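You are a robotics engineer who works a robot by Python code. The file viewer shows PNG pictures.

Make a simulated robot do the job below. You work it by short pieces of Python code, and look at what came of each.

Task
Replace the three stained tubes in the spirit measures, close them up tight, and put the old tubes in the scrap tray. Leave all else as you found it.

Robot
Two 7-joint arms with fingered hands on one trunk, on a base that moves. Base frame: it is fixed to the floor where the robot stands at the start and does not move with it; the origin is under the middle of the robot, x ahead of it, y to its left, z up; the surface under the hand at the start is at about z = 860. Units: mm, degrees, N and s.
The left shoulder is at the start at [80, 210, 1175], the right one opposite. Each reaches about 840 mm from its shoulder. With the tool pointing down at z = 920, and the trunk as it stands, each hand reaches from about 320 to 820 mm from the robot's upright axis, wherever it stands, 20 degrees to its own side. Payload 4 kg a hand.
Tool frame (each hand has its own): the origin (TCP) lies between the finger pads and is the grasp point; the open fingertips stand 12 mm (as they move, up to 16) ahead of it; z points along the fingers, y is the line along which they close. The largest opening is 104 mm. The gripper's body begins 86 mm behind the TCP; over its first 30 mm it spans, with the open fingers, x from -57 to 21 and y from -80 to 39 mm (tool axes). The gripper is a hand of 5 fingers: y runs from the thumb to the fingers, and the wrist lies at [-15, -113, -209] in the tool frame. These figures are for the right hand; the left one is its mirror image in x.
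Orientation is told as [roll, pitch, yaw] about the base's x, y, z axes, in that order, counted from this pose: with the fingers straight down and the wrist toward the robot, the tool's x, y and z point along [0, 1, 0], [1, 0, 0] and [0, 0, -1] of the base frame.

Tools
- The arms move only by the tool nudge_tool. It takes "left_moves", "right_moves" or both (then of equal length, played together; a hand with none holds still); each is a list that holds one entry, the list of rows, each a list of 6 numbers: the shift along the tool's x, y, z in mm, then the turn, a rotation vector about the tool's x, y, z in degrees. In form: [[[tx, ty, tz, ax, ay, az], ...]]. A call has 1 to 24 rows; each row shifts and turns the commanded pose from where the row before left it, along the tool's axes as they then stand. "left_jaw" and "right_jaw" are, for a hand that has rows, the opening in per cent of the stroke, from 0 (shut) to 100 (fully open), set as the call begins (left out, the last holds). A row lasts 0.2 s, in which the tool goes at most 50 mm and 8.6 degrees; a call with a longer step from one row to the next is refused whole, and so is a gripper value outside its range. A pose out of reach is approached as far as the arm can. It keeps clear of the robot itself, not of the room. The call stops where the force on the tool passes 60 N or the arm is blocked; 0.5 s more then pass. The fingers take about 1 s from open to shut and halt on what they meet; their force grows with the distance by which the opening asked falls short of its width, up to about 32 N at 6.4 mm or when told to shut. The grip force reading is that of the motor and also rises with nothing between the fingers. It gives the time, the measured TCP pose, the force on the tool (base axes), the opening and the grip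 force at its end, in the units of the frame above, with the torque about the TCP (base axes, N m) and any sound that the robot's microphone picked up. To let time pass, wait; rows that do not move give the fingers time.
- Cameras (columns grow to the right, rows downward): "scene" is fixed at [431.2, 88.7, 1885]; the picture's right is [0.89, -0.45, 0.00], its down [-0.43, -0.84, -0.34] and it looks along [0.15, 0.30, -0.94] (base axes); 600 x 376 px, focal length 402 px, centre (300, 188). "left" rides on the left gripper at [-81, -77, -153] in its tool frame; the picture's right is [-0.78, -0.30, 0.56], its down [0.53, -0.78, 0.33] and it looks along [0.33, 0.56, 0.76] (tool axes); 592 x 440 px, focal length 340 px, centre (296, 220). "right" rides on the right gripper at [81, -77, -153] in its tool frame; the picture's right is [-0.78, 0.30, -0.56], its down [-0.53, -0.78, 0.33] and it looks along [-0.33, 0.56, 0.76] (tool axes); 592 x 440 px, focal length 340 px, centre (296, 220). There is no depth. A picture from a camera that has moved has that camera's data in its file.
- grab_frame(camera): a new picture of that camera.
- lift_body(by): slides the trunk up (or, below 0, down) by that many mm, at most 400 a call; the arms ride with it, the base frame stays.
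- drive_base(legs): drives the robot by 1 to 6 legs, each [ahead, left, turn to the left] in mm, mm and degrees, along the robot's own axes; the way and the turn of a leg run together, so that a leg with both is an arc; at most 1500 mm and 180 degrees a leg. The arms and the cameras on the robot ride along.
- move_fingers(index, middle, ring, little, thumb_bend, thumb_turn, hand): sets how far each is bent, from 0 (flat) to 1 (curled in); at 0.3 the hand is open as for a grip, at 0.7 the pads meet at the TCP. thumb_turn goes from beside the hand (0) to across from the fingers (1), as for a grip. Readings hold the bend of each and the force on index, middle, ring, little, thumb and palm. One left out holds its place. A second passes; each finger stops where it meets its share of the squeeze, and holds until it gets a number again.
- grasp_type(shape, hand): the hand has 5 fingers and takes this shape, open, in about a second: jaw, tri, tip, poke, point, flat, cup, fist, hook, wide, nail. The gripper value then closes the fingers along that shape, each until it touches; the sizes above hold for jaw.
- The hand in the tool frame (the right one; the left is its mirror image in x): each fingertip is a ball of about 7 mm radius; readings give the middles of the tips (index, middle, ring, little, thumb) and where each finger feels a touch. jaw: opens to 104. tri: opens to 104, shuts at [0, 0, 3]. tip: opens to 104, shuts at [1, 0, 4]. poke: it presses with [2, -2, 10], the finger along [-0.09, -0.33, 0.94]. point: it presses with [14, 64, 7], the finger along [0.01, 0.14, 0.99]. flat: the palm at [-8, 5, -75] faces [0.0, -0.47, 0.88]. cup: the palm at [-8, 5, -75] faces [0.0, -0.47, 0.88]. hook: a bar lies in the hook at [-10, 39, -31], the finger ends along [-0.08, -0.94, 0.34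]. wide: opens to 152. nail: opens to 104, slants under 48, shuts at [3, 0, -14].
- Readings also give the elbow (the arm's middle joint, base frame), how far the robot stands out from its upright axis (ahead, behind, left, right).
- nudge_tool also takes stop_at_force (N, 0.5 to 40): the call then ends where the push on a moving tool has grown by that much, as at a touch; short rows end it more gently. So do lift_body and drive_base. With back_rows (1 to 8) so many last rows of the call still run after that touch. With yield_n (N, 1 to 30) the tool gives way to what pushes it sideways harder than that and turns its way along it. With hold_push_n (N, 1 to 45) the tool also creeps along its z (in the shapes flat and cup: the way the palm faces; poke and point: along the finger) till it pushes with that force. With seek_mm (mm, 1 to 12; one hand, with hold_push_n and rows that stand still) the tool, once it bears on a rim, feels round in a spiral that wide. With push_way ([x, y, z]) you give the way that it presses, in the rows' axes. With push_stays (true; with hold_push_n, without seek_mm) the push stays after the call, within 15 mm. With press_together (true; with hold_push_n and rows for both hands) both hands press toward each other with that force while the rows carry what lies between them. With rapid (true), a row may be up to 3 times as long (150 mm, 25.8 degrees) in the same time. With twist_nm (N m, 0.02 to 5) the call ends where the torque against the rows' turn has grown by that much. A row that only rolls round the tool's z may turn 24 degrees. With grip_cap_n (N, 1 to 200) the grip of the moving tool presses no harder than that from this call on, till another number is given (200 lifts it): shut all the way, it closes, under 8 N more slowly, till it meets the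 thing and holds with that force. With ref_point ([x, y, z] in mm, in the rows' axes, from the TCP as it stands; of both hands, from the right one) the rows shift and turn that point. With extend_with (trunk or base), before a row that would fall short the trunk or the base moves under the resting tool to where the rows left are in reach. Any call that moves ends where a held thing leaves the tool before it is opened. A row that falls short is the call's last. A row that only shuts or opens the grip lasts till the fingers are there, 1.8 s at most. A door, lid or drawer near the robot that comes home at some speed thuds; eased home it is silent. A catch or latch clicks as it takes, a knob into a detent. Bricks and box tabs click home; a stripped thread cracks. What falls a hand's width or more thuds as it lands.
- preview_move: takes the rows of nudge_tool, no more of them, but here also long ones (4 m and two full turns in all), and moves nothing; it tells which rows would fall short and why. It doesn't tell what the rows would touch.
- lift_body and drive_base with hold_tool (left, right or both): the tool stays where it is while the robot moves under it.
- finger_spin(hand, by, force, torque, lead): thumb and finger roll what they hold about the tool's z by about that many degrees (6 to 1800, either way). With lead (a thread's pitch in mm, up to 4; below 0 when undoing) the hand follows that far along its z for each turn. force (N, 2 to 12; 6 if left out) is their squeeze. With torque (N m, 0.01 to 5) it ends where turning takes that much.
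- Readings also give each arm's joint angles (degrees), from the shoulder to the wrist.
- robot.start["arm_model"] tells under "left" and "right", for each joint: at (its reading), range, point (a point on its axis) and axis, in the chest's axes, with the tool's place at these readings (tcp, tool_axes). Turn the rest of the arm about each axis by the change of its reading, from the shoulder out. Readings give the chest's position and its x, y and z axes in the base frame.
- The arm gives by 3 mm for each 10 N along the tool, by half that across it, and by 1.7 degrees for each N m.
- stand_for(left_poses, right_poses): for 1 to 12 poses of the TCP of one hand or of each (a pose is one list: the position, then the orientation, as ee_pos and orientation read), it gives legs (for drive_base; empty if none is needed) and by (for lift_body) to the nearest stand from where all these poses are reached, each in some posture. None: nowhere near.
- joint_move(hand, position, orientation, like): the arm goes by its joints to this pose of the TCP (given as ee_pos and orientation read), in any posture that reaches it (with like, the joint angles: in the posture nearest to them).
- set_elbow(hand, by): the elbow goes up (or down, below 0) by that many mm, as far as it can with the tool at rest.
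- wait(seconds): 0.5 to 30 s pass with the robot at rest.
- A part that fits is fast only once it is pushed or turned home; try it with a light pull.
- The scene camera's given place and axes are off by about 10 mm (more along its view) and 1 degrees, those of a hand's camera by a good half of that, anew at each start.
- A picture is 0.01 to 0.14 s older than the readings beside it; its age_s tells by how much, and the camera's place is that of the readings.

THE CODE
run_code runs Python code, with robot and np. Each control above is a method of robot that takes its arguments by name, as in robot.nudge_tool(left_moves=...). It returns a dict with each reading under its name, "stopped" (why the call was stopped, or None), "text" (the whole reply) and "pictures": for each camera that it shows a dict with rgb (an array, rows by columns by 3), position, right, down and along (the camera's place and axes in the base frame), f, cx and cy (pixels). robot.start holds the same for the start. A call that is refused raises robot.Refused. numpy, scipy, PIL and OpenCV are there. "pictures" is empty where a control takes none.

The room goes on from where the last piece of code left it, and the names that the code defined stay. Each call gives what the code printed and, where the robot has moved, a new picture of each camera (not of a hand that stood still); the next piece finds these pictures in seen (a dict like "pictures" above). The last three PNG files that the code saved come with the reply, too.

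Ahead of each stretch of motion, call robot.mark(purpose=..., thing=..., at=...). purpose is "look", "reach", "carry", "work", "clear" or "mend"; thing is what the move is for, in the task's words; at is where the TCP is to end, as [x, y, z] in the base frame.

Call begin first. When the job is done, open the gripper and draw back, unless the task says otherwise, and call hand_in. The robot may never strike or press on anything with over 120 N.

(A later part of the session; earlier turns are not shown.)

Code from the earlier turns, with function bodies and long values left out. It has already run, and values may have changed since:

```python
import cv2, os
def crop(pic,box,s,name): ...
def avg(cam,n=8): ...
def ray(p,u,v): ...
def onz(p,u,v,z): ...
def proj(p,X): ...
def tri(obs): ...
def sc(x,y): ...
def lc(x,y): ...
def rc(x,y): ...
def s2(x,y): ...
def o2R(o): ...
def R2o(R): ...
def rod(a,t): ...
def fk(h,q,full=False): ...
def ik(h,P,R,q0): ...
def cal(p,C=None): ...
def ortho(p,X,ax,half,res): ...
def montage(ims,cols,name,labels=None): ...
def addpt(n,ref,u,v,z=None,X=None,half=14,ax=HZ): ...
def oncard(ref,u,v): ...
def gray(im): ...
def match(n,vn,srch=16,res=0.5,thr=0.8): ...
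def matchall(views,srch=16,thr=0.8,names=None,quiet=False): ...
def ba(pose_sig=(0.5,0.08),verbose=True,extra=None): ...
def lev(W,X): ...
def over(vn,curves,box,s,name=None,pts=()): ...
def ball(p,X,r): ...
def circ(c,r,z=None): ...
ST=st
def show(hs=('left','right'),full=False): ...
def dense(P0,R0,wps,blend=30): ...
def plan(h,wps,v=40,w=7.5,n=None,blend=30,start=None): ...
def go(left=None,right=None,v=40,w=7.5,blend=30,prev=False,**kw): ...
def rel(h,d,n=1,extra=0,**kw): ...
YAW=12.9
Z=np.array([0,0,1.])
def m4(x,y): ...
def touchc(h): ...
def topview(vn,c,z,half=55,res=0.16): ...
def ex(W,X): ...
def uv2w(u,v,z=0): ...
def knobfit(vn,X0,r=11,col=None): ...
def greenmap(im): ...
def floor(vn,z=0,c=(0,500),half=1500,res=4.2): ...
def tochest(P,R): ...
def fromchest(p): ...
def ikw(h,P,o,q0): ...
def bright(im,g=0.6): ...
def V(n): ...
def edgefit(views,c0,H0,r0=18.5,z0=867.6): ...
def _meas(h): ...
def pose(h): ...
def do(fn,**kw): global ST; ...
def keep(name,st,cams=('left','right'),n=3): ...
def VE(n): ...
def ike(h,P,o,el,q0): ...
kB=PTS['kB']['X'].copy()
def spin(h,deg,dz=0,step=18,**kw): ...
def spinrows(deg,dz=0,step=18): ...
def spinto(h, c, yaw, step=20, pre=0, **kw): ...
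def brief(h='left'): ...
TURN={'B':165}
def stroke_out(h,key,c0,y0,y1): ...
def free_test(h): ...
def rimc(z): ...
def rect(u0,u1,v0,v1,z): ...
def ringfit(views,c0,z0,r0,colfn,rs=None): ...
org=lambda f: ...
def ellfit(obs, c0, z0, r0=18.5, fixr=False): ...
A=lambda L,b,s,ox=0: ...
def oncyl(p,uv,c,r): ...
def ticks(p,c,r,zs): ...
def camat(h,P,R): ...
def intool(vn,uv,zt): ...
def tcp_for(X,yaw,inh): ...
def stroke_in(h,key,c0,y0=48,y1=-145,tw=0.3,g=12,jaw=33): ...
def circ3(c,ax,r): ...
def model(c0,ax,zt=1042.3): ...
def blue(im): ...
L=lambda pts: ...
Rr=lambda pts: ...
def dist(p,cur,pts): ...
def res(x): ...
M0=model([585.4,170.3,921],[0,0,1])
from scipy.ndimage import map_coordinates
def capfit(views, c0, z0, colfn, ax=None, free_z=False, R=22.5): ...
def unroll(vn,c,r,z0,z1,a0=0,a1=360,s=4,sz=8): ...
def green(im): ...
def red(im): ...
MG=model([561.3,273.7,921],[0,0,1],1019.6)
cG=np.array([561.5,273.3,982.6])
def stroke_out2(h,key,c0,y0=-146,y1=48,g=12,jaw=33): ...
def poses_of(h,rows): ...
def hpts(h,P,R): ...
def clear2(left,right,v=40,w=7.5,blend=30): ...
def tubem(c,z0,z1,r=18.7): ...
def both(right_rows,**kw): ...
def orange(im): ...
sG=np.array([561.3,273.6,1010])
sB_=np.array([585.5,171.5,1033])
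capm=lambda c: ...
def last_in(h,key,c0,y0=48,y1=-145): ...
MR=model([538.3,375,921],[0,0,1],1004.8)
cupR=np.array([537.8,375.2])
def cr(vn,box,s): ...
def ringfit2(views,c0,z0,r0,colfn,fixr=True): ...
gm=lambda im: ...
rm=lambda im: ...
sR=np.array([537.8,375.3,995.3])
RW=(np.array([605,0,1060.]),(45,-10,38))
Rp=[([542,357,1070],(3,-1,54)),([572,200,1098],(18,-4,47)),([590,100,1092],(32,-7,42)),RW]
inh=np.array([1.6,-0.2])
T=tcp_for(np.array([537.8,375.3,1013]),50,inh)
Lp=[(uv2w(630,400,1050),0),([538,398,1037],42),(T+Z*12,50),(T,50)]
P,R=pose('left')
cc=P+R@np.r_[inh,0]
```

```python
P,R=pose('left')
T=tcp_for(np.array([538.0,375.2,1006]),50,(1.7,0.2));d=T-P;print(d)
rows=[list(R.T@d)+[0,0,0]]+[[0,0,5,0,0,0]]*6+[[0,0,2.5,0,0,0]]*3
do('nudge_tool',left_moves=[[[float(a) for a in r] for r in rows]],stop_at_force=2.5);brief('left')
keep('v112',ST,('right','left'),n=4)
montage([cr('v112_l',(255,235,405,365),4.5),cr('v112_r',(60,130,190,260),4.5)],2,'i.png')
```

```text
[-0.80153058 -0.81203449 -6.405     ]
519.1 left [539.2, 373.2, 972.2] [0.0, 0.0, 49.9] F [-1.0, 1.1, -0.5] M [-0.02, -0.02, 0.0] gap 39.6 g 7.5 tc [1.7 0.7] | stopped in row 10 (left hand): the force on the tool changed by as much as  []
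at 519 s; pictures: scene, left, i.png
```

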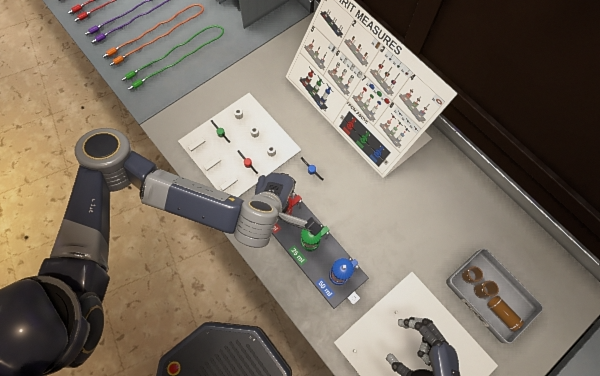

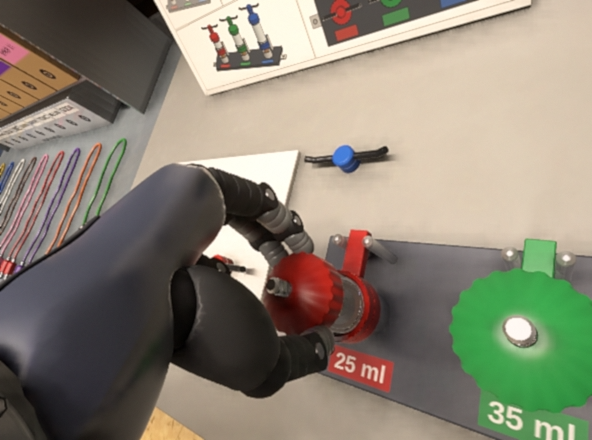

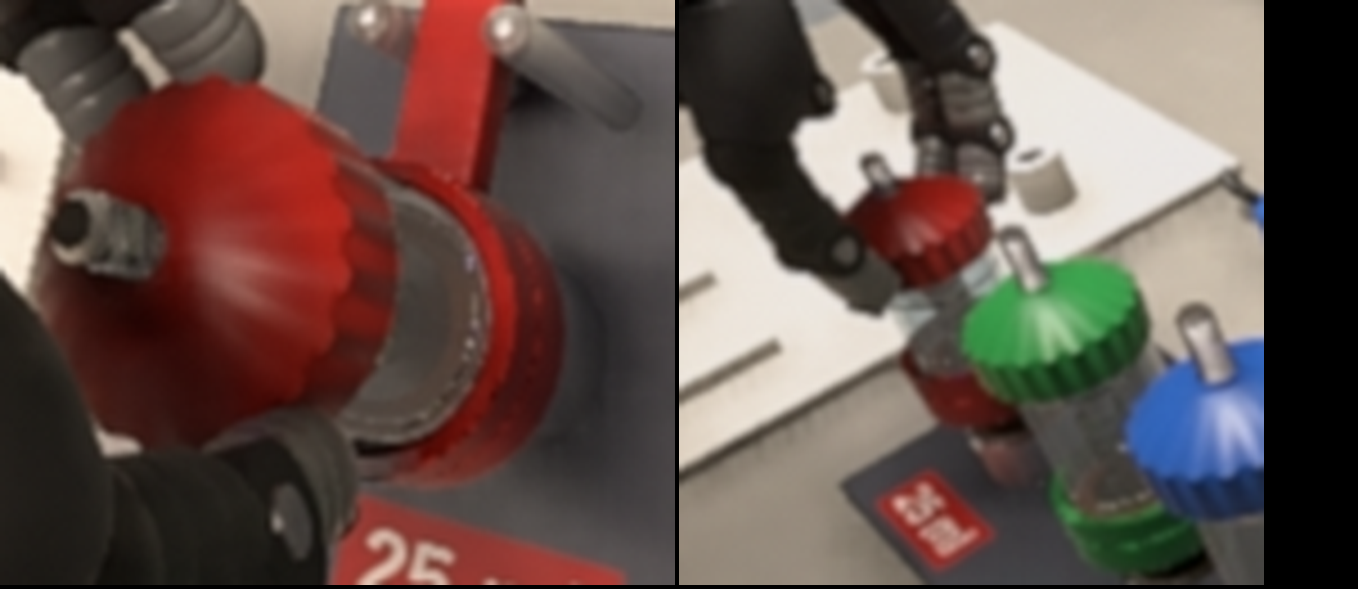

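```python
robot.mark(purpose='work',thing='red cap (25 ml measure): screw on',at=[537.8,375.2,967.5])
spin('left',-192,dz=0,step=18,ref_point=[1.9,0.5,0],hold_push_n=2.5,twist_nm=0.25);brief('left')
TURN['Rin']=49.9-ST['left_orientation'][2]
cRin=np.array([537.8,375.2,971.2])
if not ST['stopped']:
    for i in range(2):
        if not stroke_in('left','Rin',cRin,tw=0.2): break
keep('v113',ST,('right','left'),n=3)
montage([over('v113_l',MR,(245,235,405,365),4),cr('v113_r',(60,130,190,260),4)],2,'j.png')
```

```text
522.0 left [537.1, 376.4, 969.9] [-0.1, 0.1, -141.8] F [0.8, -0.6, 2.3] M [0.0, 0.0, 0.03] gap 39.2 g 6.1 tc [0.9 0.4] | None []
530.1 left [538.0, 375.4, 970.1] [0.0, 0.0, -145.1] F [-0.8, 0.3, 0.9] M [0.04, -0.01, 0.01] gap 38.4 g 12.0 tc [-0.1 -0.1] | None []
   turned 384.8
537.8 left [537.5, 375.0, 968.7] [0.2, 0.0, -145.2] F [0.8, 0.6, 2.3] M [-0.01, -0.01, 0.03] gap 38.0 g 10.0 tc [0.8 0.6] | None []
   turned 578.0
at 538 s; pictures: scene, left, j.png
```

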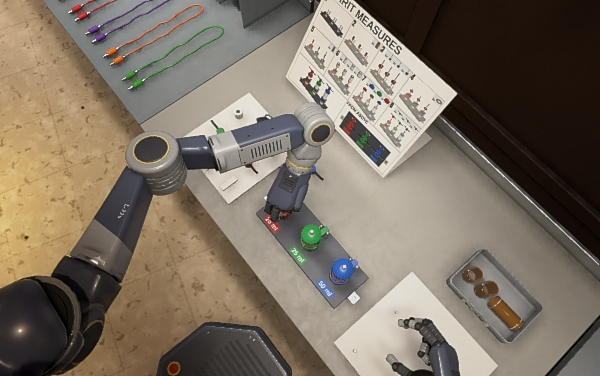

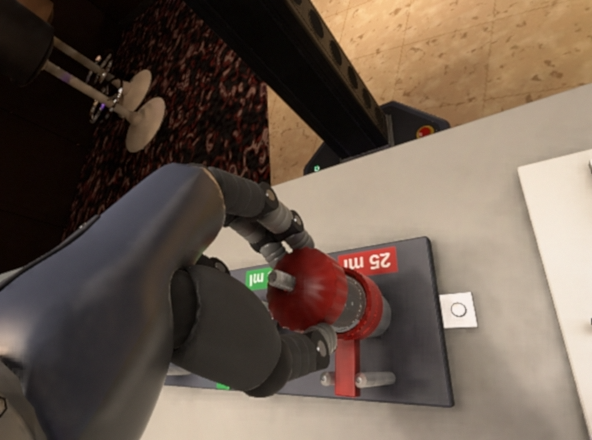

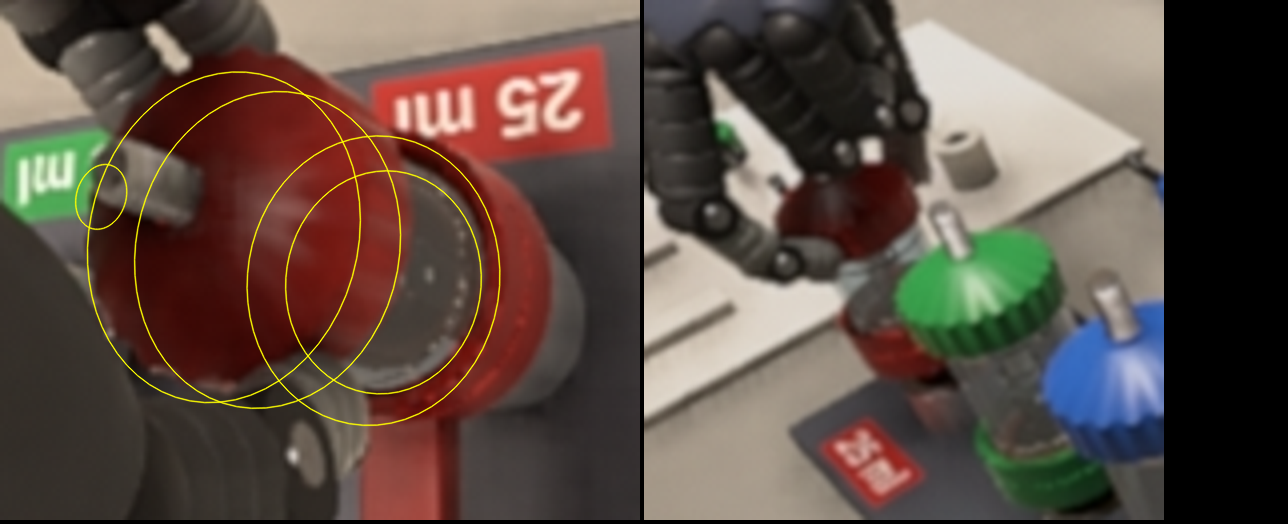

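```python
ok=True
for i in range(2):
    ok=stroke_in('left','Rin',cRin,tw=0.15)
    if not ok: break
if ok: last_in('left','Rin',cRin)
show(('left',),True)
keep('v114',ST,('right','left'),n=3)
montage([over('v114_l',MR,(245,235,405,365),4),cr('v114_r',(60,130,190,260),4)],2,'k.png')
```

```text
545.6 left [537.3, 375.6, 967.3] [0.0, -0.3, -145.3] F [1.3, 0.3, 0.8] M [0.0, -0.06, 0.06] gap 37.7 g 12.2 tc [0.  0.2] | None []
   turned 771.3
553.2 left [537.6, 374.8, 967.9] [0.4, 0.0, -145.1] F [2.0, -0.5, 1.2] M [-0.01, -0.03, 0.02] gap 37.3 g 8.2 tc [-0.6 -0.1] | None []
   turned 964.4
561.4 left [536.5, 377.4, 966.8] [0.0, -0.4, -68.0] F [0.4, -0.4, -0.4] M [-0.04, -0.02, 0.05] gap 37.5 g 13.9 tc [0.2 1.2] | stopped in row 16 (left hand): the torque grew by the amount asked; the com []
   turned 1080.4
t 561.4 stopped: stopped in row 16 (left hand): the torque grew by the amount asked; the commanded pose is now the measured one
  left [536.5, 377.4, 966.8] [0.0, -0.4, -68.0] F [0.4, -0.4, -0.4] M [-0.04, -0.02, 0.05] gap 37.5 grip 13.9 [6.9, 8.2, 0.0, 0.1, 12.0, 0.1]
   tips [[-9.5, 25.7, 4.2], [7.9, 26.4, 3.6], [25.3, -4.2, -64.8], [36.9, -4.4, -69.3], [0.7, -25.2, 2.9]] q [57.1, 70.9, -82.6, 76.3, 103.7, -75.9, -66.7] elb [207.9, 533.6, 1157.6]
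   > left_touch: [[-7.4, 21.9, 5.0], [6.8, 21.4, 4.3], -, -, [1.0, -22.0, 3.0]]
   > left joints allow a turn about the tool's z of: [120.0, -210.0]
   > stopped in row 16 (left hand): the torque grew by the amount asked; the commanded pose is now the measured one
at 561 s; pictures: scene, left, k.png
```

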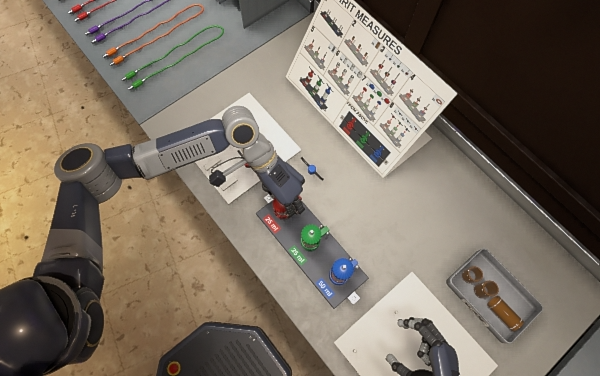

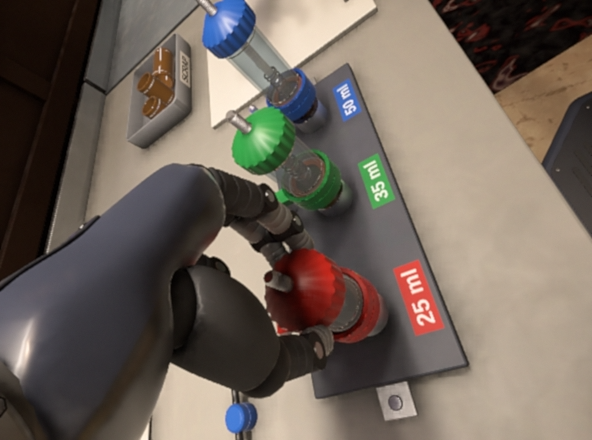

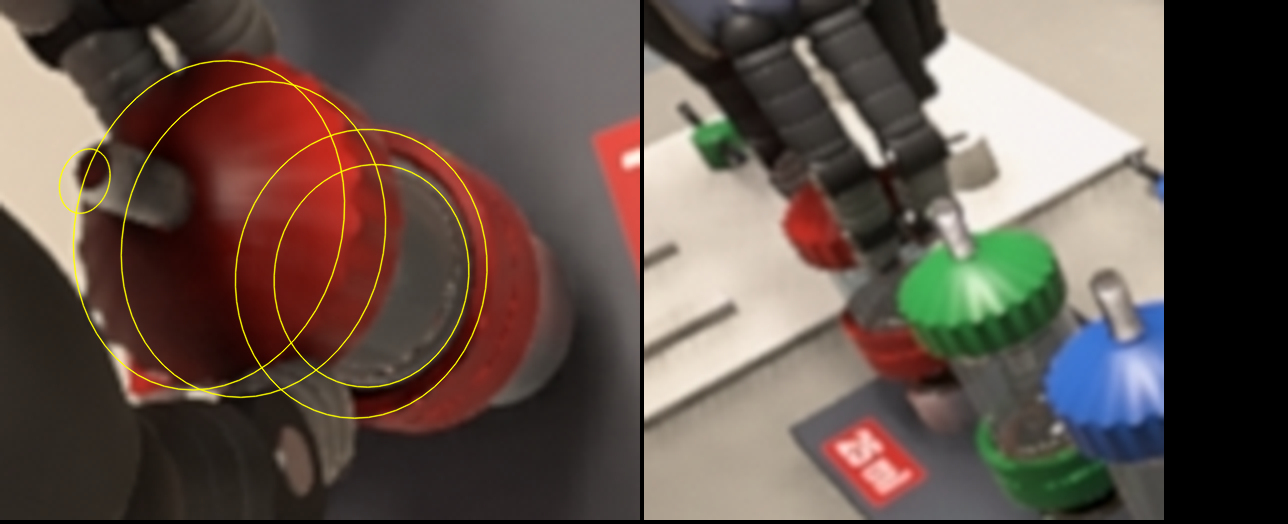

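```python
robot.mark(purpose='work',thing='red cap (25 ml measure): tighten',at=[537.5,375.8,967.3])
do('nudge_tool',left_moves=[[[0]*6]*2+[[0,0,0,0,0,4]]*12],left_jaw=0,grip_cap_n=28,twist_nm=0.46,ref_point=[-0.5,0.5,0]);brief('left');show(('left',),True)
keep('v115',ST,('right','left'),n=4)
ims=[];AX0=np.array([537.8,375.2])
for vn in ('v114','v115'):
    x=capfit([vn+'_l'],[537,376],963,red)[0];print(x)
    im=unroll(vn+'_l',x,22.3,955,973,90,230,s=6);ims.append(np.clip(im.astype(float)*1.6,0,255).astype(np.uint8))
montage(ims,1,'l.png')
```

```text
564.8 left [539.7, 377.4, 968.6] [0.4, -0.6, -94.2] F [1.0, 0.8, -1.3] M [-0.05, -0.09, 0.42] gap 33.1 g 27.7 tc [-2.9  0.7] | stopped in row 10 (left hand): the torque grew by the amount asked; the com []
t 564.8 stopped: stopped in row 10 (left hand): the torque grew by the amount asked; the commanded pose is now the measured one
  left [539.7, 377.4, 968.6] [0.4, -0.6, -94.2] F [1.0, 0.8, -1.3] M [-0.05, -0.09, 0.42] gap 33.1 grip 27.7 [13.8, 20.9, 0.1, 0.1, 26.4, 0.1]
   tips [[-7.7, 26.4, 4.0], [10.8, 23.0, 3.6], [25.3, -4.2, -64.8], [36.9, -4.4, -69.3], [0.7, -25.2, 2.9]] q [46.7, 73.1, -80.5, 62.1, 108.2, -91.4, -92.4] elb [258.3, 517.6, 1170.1]
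   > left_touch: [[-7.8, 22.4, 4.2], [6.8, 21.3, 7.7], -, -, [-0.8, -20.3, 2.5]]
   > left joints allow a turn about the tool's z of: [90.0, -240.0]
   > stopped in row 10 (left hand): the torque grew by the amount asked; the commanded pose is now the measured one
[537.2 374.3  -2.6]
[535.6 377.    1.4]
at 565 s; pictures: scene, left, l.png
```

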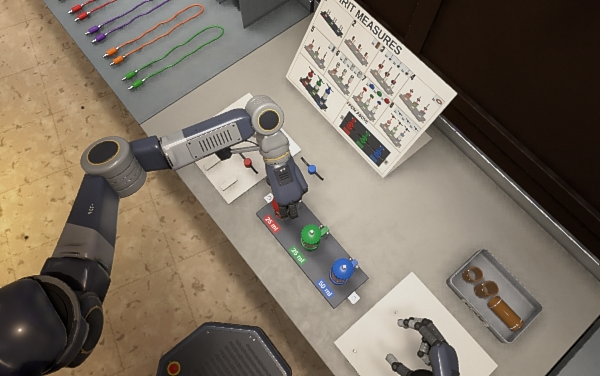

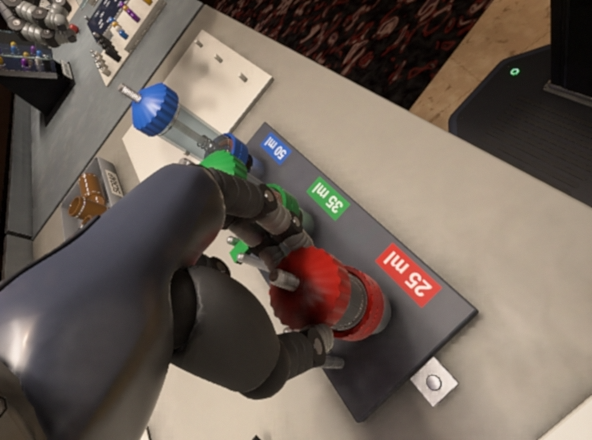

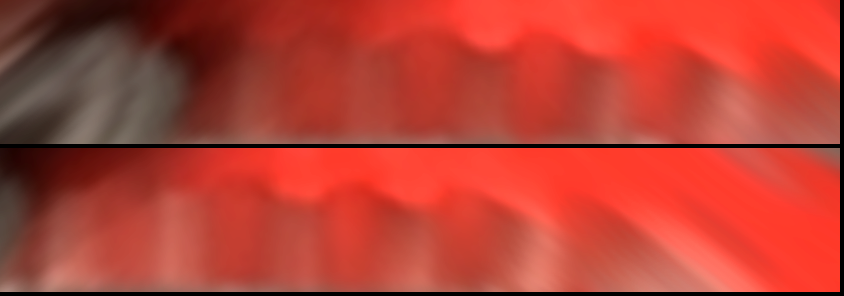

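```python
AX0=np.array([585.4,170.3])
for vs in (['v78_l'],['v80_l'],['v92_l'],['v95_l'],['v114_l'],['v115_r'],['v97_r'],['v78_l','v80_l','v92_l','v95_l','v115_r','v97_r']): print(vs,capfit(vs,[585.5,171.5],1001,blue,free_z=len(vs)>1))
print(kB)
def knobm(c,top,ang=YAW,L=46,zr=None):
    w=np.array([-np.sin(np.radians(ang)),np.cos(np.radians(ang)),0]);zr=top-10 if zr is None else zr
    c=np.r_[c[:2],zr]
    return [circ(c,11,top),circ(c,10,top-20),np.array([c-w*L,c+w*L])]
montage([over('v111_l',knobm([661.7,456.2],880),(315,145,415,215),6),over('v112_l',knobm([661.7,456.2],880),(295,125,395,195),6),over('v101_l',knobm([661.7,456.2],880),(335,95,435,180),6),over('v89_r',knobm([661.7,456.2],880),(210,65,310,150),6)],2,'m.png')
```

```text
['v78_l'] (array([585.2, 174. ,   5.9]), np.float64(-0.25))
['v80_l'] (array([585.5, 173.9,   0.7]), np.float64(-0.273))
['v92_l'] (array([585.5, 173.8,  -2.9]), np.float64(-0.284))
['v95_l'] (array([584.4, 171.3,  -1.8]), np.float64(-0.66))
['v114_l'] (array([585.3, 168.8,   5.2]), np.float64(-0.489))
['v115_r'] (array([584.6, 174. ,  -1.9]), np.float64(-0.522))
['v97_r'] (array([582.5, 173.7,   0.7]), np.float64(-0.543))
['v78_l', 'v80_l', 'v92_l', 'v95_l', 'v115_r', 'v97_r'] (array([583.6, 172.7,   1.2]), np.float64(-1.927))
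[ 585.28482098  170.00922813 1042.15076771]
at 565 s; pictures: m.png
```

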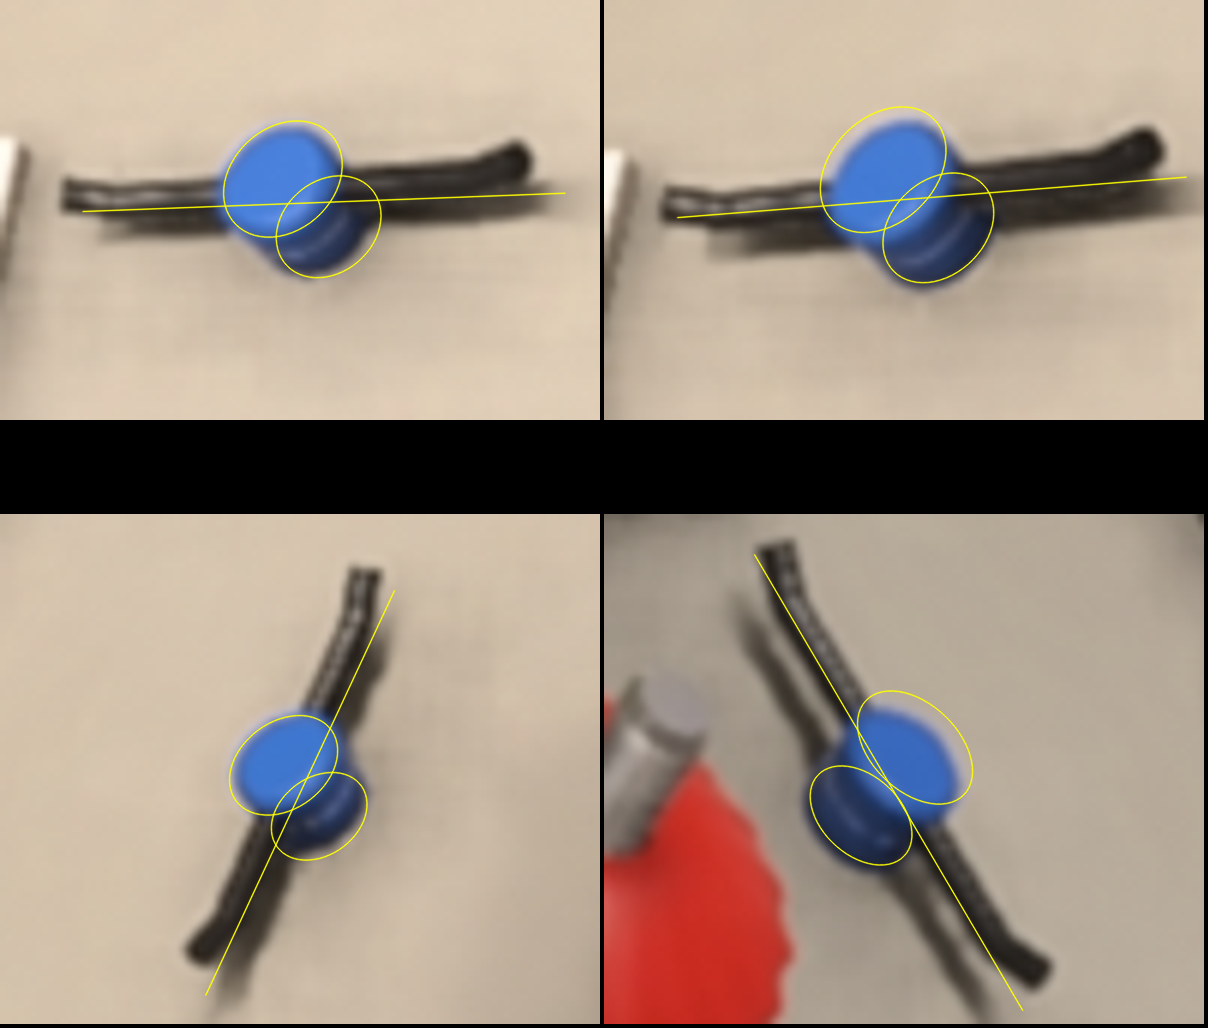

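```python
robot.mark(purpose='clear',thing='red cap',at=[538,376,1030])
do('nudge_tool',left_moves=[[[0]*6]],left_jaw=58);brief('left')
cB2=np.array([585.0,172.0,1005.2])
robot.mark(purpose='reach',thing='blue cap (50 ml measure)',at=cB2.tolist())
go(left=[([538,376,1040],-88),([562,273,1066],-45),(np.r_[cB2[:2],1062],-10),(np.r_[cB2[:2],1035],-5),(cB2,-5)],w=8.3,v=34,blend=18);brief('left')
keep('v116',ST,('right','left'),n=3)
AX0=np.array([585.4,170.3]);print(capfit(['v116_l'],cB2,1001,blue),capfit(['v116_l','v116_r'],cB2,1001,blue,free_z=True),pose('left')[0])
montage([over('v116_l',M0,(245,235,405,365),4),over('v116_r',MG+MR+M0,(60,130,260,320),3)],2,'n.png')
```

```text
566.2 left [540.1, 376.7, 968.2] [0.2, -0.6, -95.0] F [0.4, 0.4, -0.1] M [-0.03, 0.0, 0.04] gap 59.6 g 0.0 tc [0.1 0.3] | None []
569.8 left [583.1, 169.9, 1003.2] [0.3, 0.3, -5.6] F [0.3, -0.6, 0.2] M [-0.01, 0.01, -0.01] gap 59.6 g 0.0 tc [0.1 0.3] | None []
(array([585. , 171.3,   2. ]), np.float64(-0.391)) (array([584.8, 171.3,   1. ]), np.float64(-0.852)) [ 584.335  171.265 1004.5  ]
at 570 s; pictures: scene, left, n.png
```

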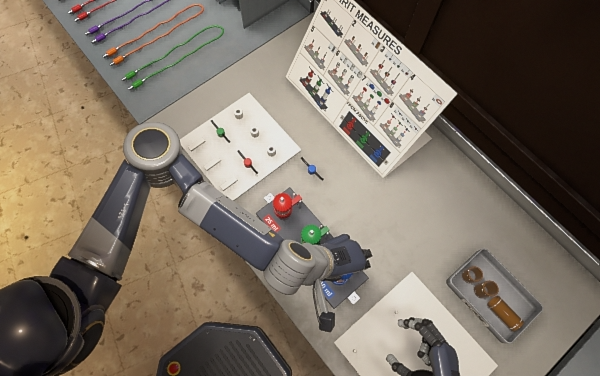

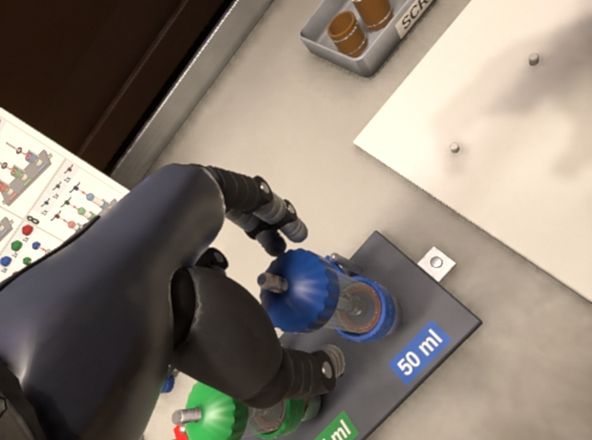

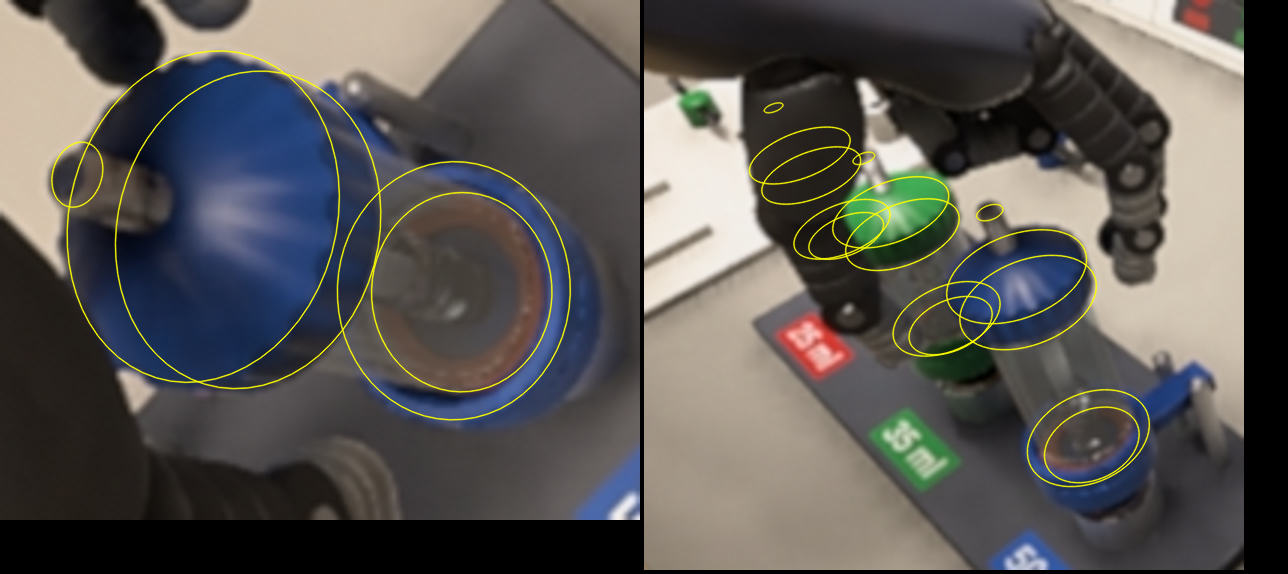

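```python
robot.mark(purpose='work',thing='blue cap (50 ml measure): tighten',at=[585,171.3,1005.2])
P,R=pose('left');d=R.T@np.array([1.7,1.3,1.6])
do('nudge_tool',left_moves=[[[float(a) for a in d]+[0,0,0]]+[[0]*6]*3+[[0,0,0,0,0,4]]*10],left_jaw=0,grip_cap_n=28,twist_nm=0.5);brief('left');show(('left',),True)
keep('v117',ST,('right','left'),n=4)
ims=[]
for vn in ('v116','v117'):
    x=capfit([vn+'_l',vn+'_r'],[585,171],1001,blue,free_z=True)[0];print(x)
    for s in 'lr':
        im=unroll(vn+'_'+s,x,22.3,994+x[2],1012+x[2],150,330,s=6)
        ims.append(np.clip(im.astype(float)*1.8,0,255).astype(np.uint8))
montage([ims[0],ims[2],ims[1],ims[3]],1,'o.png')
```

```text
572.8 left [585.1, 174.0, 1006.9] [0.4, -0.2, -27.3] F [-0.5, 1.7, 0.6] M [0.04, -0.19, 0.56] gap 31.7 g 27.9 tc [-2.2 -0.8] | stopped in row 11 (left hand): the torque grew by the amount asked; the com []
t 572.8 stopped: stopped in row 11 (left hand): the torque grew by the amount asked; the commanded pose is now the measured one
  left [585.1, 174.0, 1006.9] [0.4, -0.2, -27.3] F [-0.5, 1.7, 0.6] M [0.04, -0.19, 0.56] gap 31.7 grip 27.9 [11.5, 34.4, 0.1, 0.0, 29.9, 0.1]
   tips [[-8.0, 24.5, 4.7], [9.8, 22.2, 3.1], [25.2, -3.7, -64.7], [37.2, -6.0, -70.7], [-6.4, -26.5, 2.2]] q [33.2, 86.1, -94.8, 98.6, 65.7, -53.3, 33.0] elb [323.4, 489.2, 1234.8]
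   > left_touch: [[-7.0, 19.9, 3.7], [9.2, 21.0, 9.0], -, -, [-3.8, -22.1, 2.9]]
   > left joints allow a turn about the tool's z of: [170.0, -170.0]
   > stopped in row 11 (left hand): the torque grew by the amount asked; the commanded pose is now the measured one
[584.8 171.3   1. ]
[584.6 175.1   1.1]
at 573 s; pictures: scene, left, o.png
```

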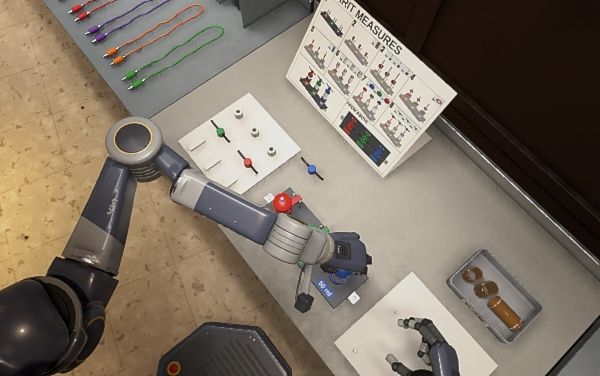

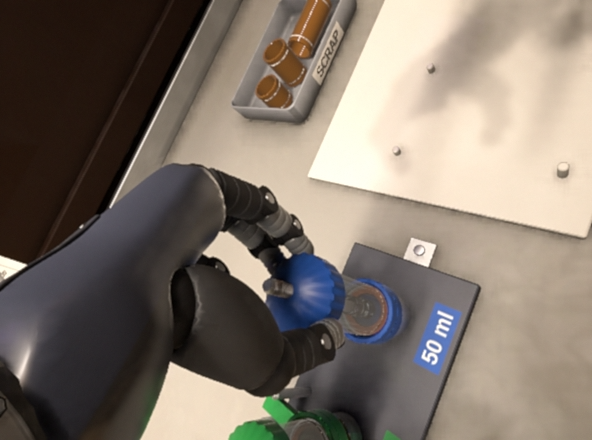

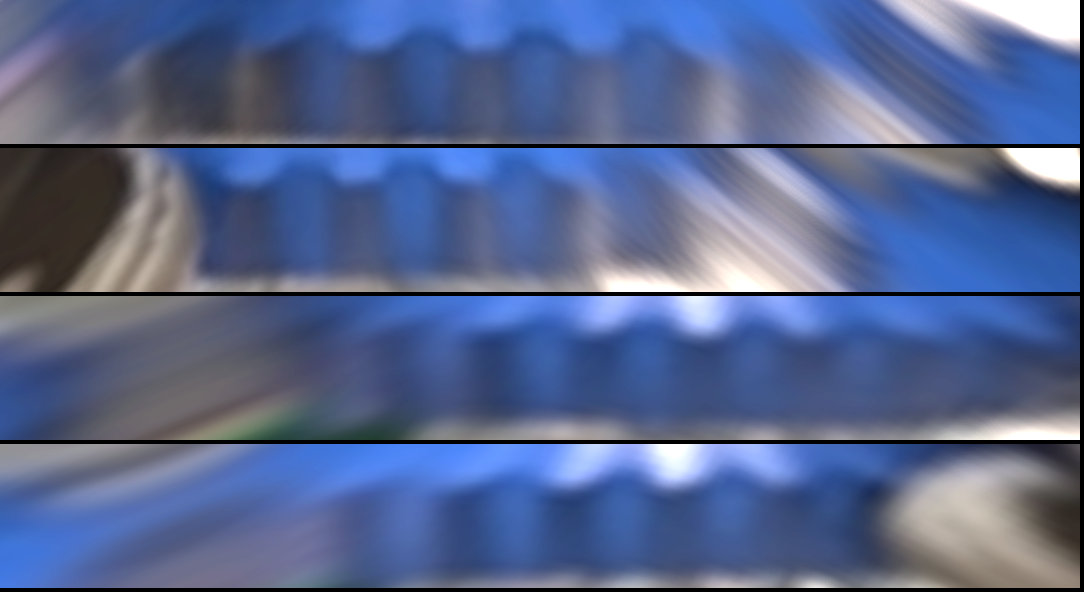

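```python
robot.mark(purpose='clear',thing='blue cap',at=[585,172,1058])
do('nudge_tool',left_moves=[[[0]*6]],left_jaw=56);brief('left')
pB=np.array([661.7,456.2,873.0])
robot.mark(purpose='reach',thing='blue push bar',at=pB.tolist())
go(left=[([585,172.5,1050],-25)],v=30);
path=[([610,215,1068],-15),([655,400,1030],10),(np.r_[pB[:2],965],YAW),(np.r_[pB[:2],905],YAW)]
go(left=path,blend=25,left_jaw=40);brief('left')
keep('v118',ST,('right','left'),n=4)
montage([over('v118_l',knobm(pB,877.5,zr=873.5),(250,220,420,380),4),over('v118_r',MG+MR+M0,(60,130,260,320),3.4)],2,'p.png')
```

```text
574.3 left [584.7, 171.2, 1005.6] [0.2, 0.1, -28.2] F [0.3, 0.7, -0.3] M [0.01, 0.01, -0.02] gap 58.4 g 0.0 tc [-1.   0.3] | None []
578.0 left [665.1, 453.9, 902.0] [0.0, 0.3, 12.3] F [0.2, 0.2, 0.6] M [0.04, -0.02, -0.01] gap 41.6 g 0.0 tc [ 0.5 -0.2] | None []
at 578 s; pictures: scene, left, p.png
```

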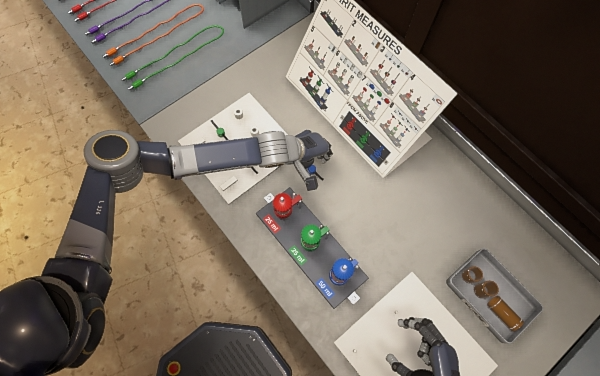

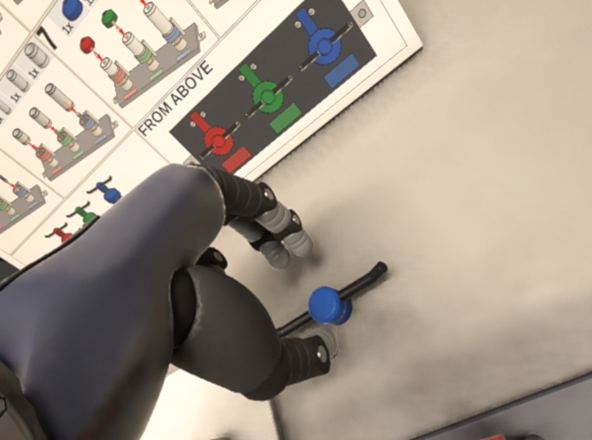

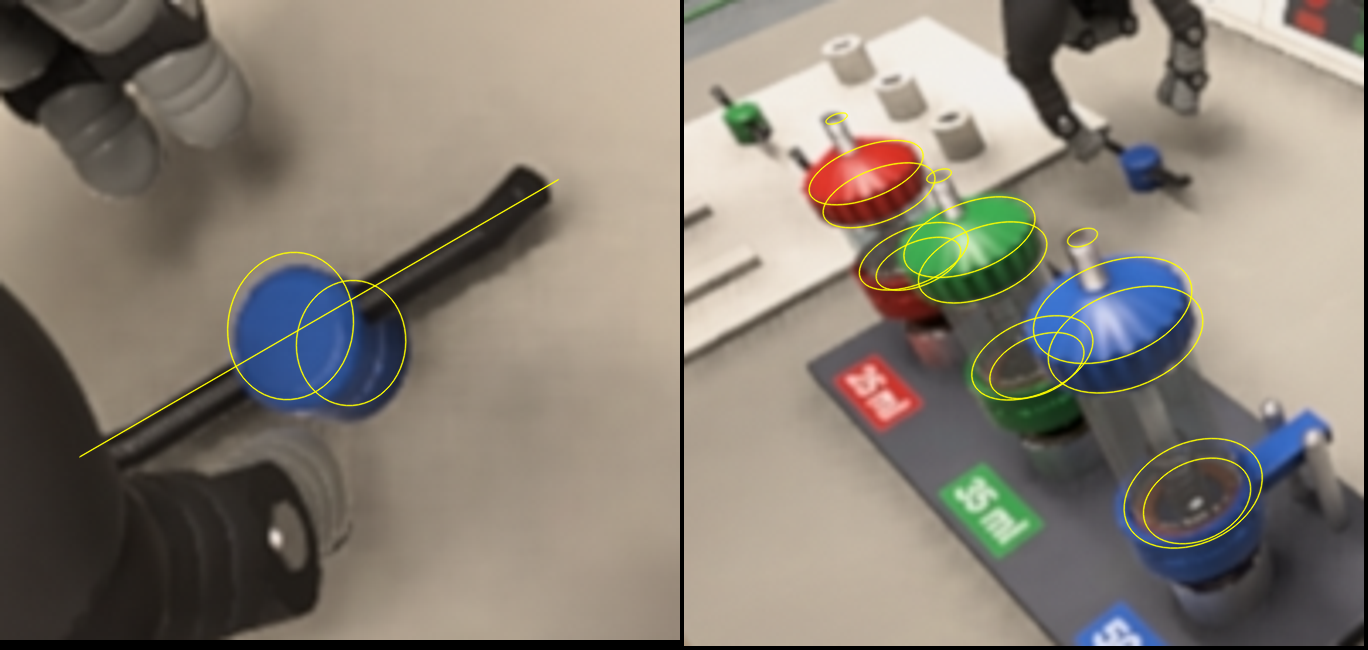

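```python
k=intool('v118_l',(325,304.75),24.5);print(k)
P,R=pose('left');X=P+R@k;print(X)
go(left=[(np.r_[X[:2],888],YAW),(np.r_[X[:2],873.5],YAW)],v=14,blend=5);brief('left')
keep('v119',ST,('left',),n=3)
if not ST['stopped']:
    do('nudge_tool',left_moves=[[[0]*6]],left_jaw=0,grip_cap_n=9);brief('left');show(('left',),True)
keep('v120',ST,('left','right'),n=3)
montage([cr('v119_l',(240,220,400,370),4),cr('v120_l',(240,220,400,370),4)],2,'q.png')
```

```text
[ 2.05401086 -5.5404613  24.5       ]
[659.12388779 454.69926402 877.52934549]
579.1 left [658.0, 456.5, 874.4] [-0.1, 0.3, 12.8] F [-0.3, 0.5, -0.4] M [0.0, 0.0, -0.01] gap 41.6 g 0.0 tc [ 0.5 -0.2] | None []
581.0 left [657.9, 456.2, 874.4] [-0.1, 0.3, 12.8] F [0.2, 0.1, 1.0] M [-0.01, -0.01, -0.01] gap 14.3 g 6.9 tc [-0.6 -1.5] | None []
t 581.0 stopped: None
  left [657.9, 456.2, 874.4] [-0.1, 0.3, 12.8] F [0.2, 0.1, 1.0] M [-0.01, -0.01, -0.01] gap 14.3 grip 6.9 [3.3, 3.4, 0.1, 0.0, 5.7, 0.0]
   tips [[-8.4, 12.9, 4.1], [8.5, 12.1, 4.0], [24.9, -7.6, -59.2], [34.2, -8.1, -65.4], [-0.4, -17.8, 2.8]] q [46.0, 72.5, -100.6, 65.5, 56.9, -40.8, 35.1] elb [260.9, 516.5, 1168.3]
   > left_mean force: [-0.01, 0.05, 0.16]
   > left_touch: [[-5.7, 7.4, 4.7], [4.9, 7.7, 3.8], -, -, [-1.6, -11.9, 3.3]]
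   > right_mean force: [-0.02, -0.32, -0.1]
   > left joints allow a turn about the tool's z of: [10.0, -100.0]
at 581 s; pictures: scene, left, q.png
```

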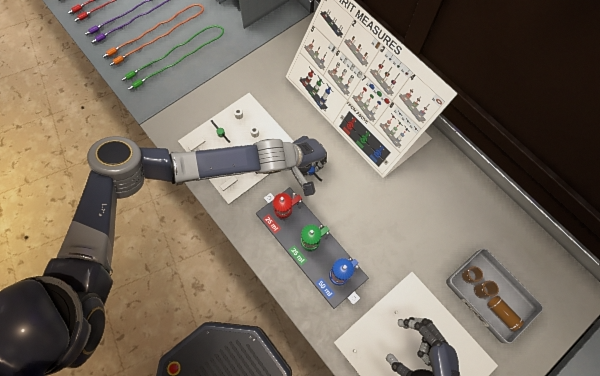

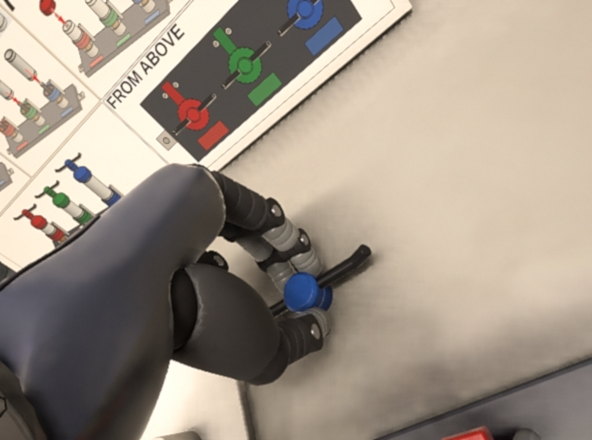

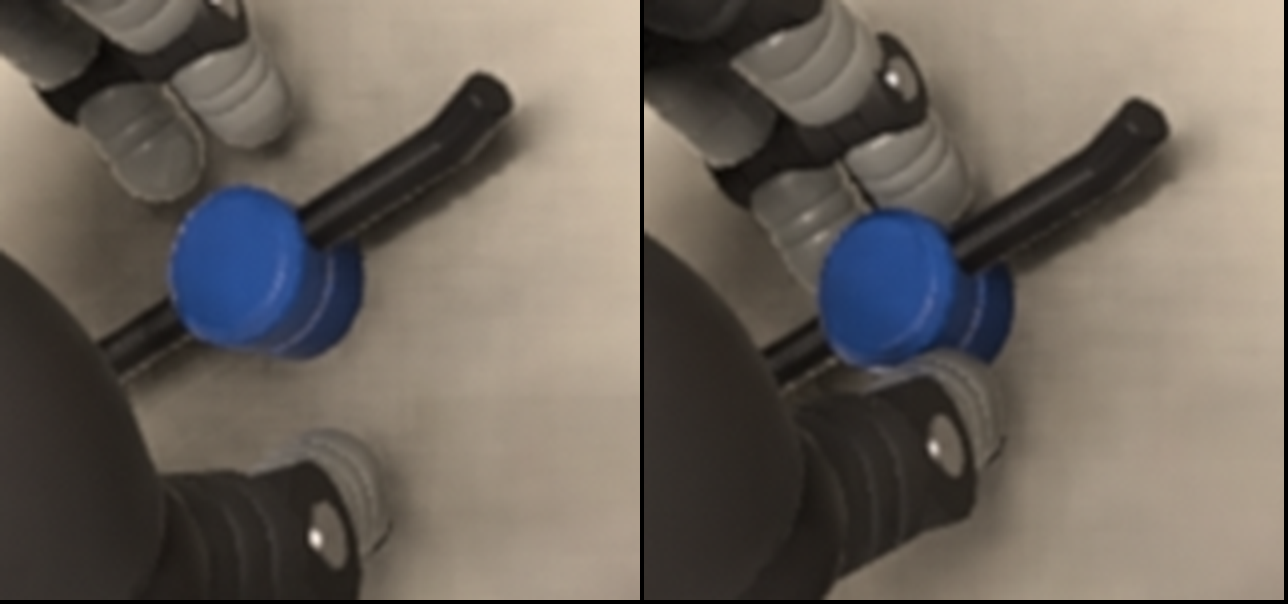

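```python
inhB=np.array([-0.3,-1.7]);offB=pose('left')[0][2]-860
sB2=np.array([585.1,171.0,1032.8])
T=tcp_for(sB2+Z*(offB+9),YAW,inhB);print(T)
robot.mark(purpose='carry',thing='blue push bar onto the 50 ml measure',at=(T-Z*17).tolist())
P=pose('left')[0]
go(left=[(P+Z*70,YAW),([635,290,1062],YAW),(T+Z*22,YAW),(T,YAW)],blend=20,v=36);brief('left')
keep('v121',ST,('left','right'),n=5)
P,R=pose('left');kc=P+R@np.r_[inhB,0]
km=lambda c,off:[circ(c,10.5,c[2]-off+18),circ(c,9.5,c[2]-off)]
montage([over('v121_l',km(kc,offB)+[circ(sB2,3.5)],(265,245,385,345),6),over('v121_r',km(kc,offB)+[circ(sB2,3.5)],(125,140,235,240),6)],2,'r.png')
```

```text
[ 586.690119    171.67195356 1055.64425   ]
584.7 left [587.1, 173.2, 1057.6] [0.1, 0.1, 12.9] F [0.6, 0.3, -0.4] M [-0.05, 0.02, 0.01] gap 13.3 g 9.1 tc [-0.9 -1.5] | None []
at 585 s; pictures: scene, left, r.png
```

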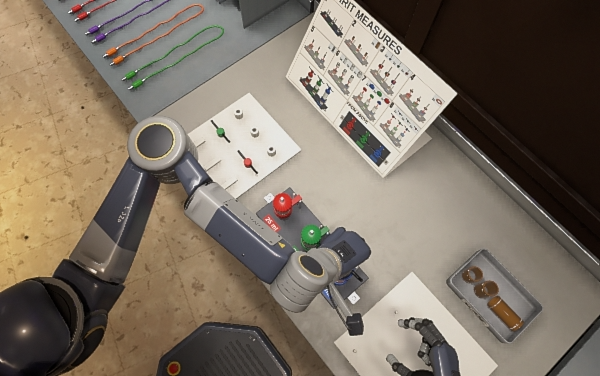

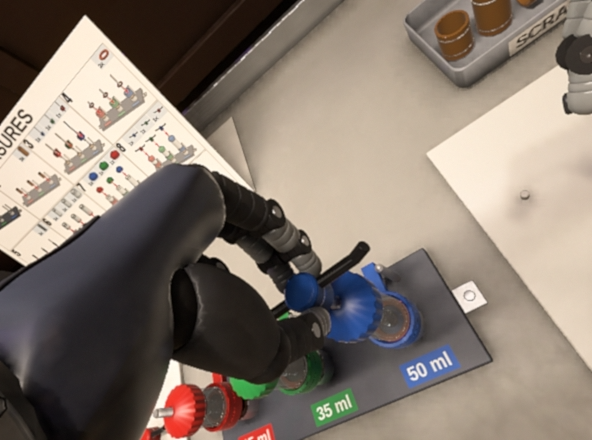

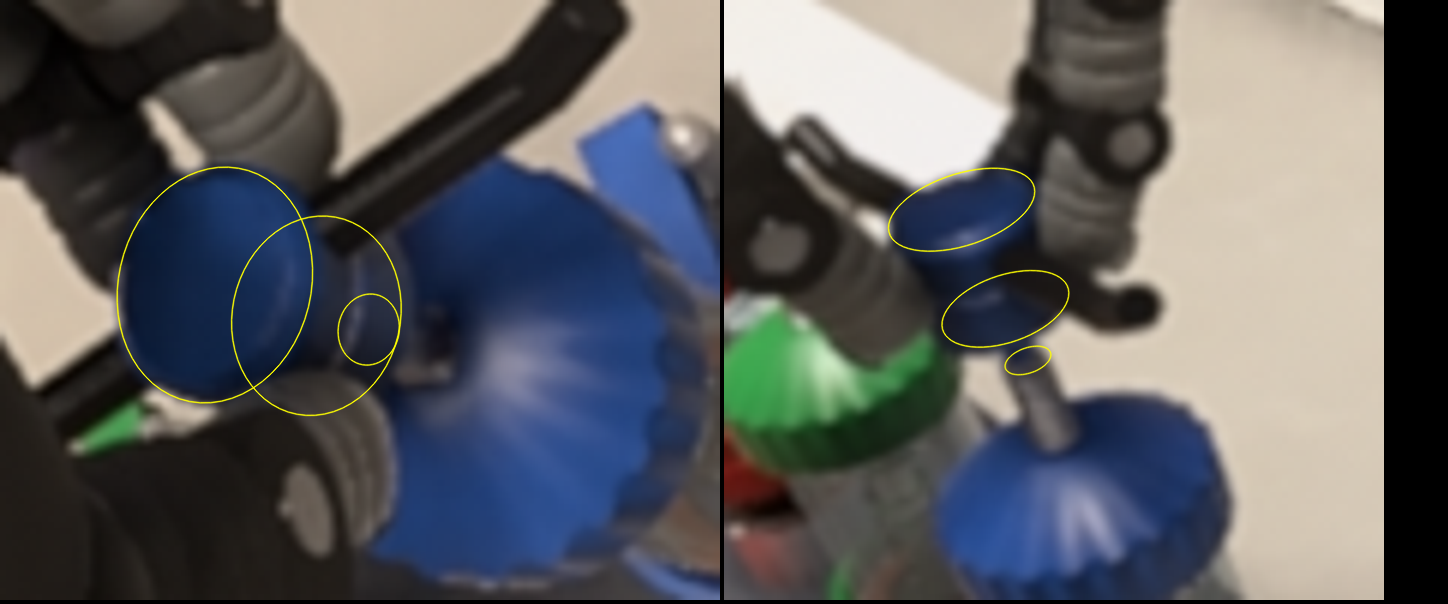

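```python
def knobfit(vn,colfn,c0=(0,-1.5),zb=14,H=18.5):
    # knob axis in the left tool frame from its outline (top R 10.5 / bottom R 9.5), free tilt
    p=V(vn);return p
AX0=np.array([585.4,170.3])
Pm=np.array(ST['left_ee_pos']);Rm=o2R(ST['left_orientation'])
for vs in (['v121_l'],['v121_r'],['v118_r']):
    x=capfit(vs,[585,171],1001.8,blue)[0];print(vs,x,'in tool',(Rm.T@(np.r_[x[:2],1002]-Pm)).round(1))
montage([over('v121_l',model([585.1,171,921],[0,0,1],1042.6)+[circ(sB2,4,1019.5),circ(sB2,4,1025)],(285,255,405,355),7)],1,'s.png')
```

```text
['v121_l'] [585.5 173.1   1. ] in tool [ 0.2 -1.5 55.6]
['v121_r'] [583.3 171.6   1.6] in tool [-0.8 -4.  55.6]
['v118_r'] [5.832e+02 1.720e+02 5.000e-01] in tool [-0.4 -4.  55.6]
at 585 s; pictures: s.png
```

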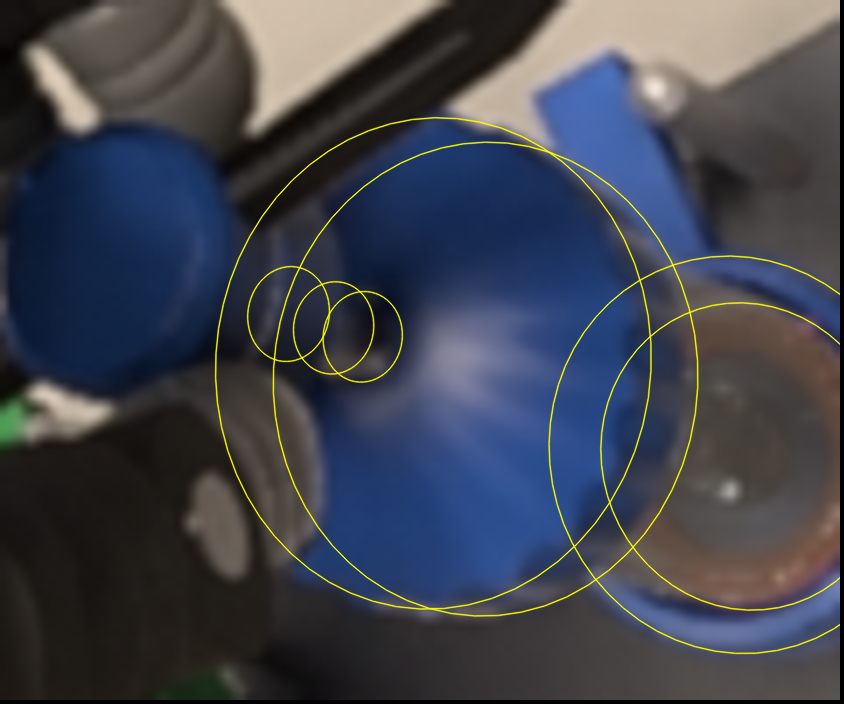

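```python
rows=[[0.3,0.1,4,0,0,0]]+[[0,0,3,0,0,0]]*6
do('nudge_tool',left_moves=[rows],stop_at_force=3);brief('left')
keep('v122',ST,('left','right'),n=5)
montage([cr('v122_l',(265,245,385,345),6),cr('v122_r',(125,150,235,250),6)],2,'t.png')
```

```text
586.7 left [586.9, 171.0, 1039.8] [0.1, 0.1, 12.9] F [0.4, -0.3, 0.6] M [0.01, 0.0, -0.01] gap 11.1 g 9.0 tc [-1.  -1.7] | stopped in row 7 (left hand): the force on the tool changed by as much as w ['heard: snap']
at 587 s; pictures: scene, left, t.png
```

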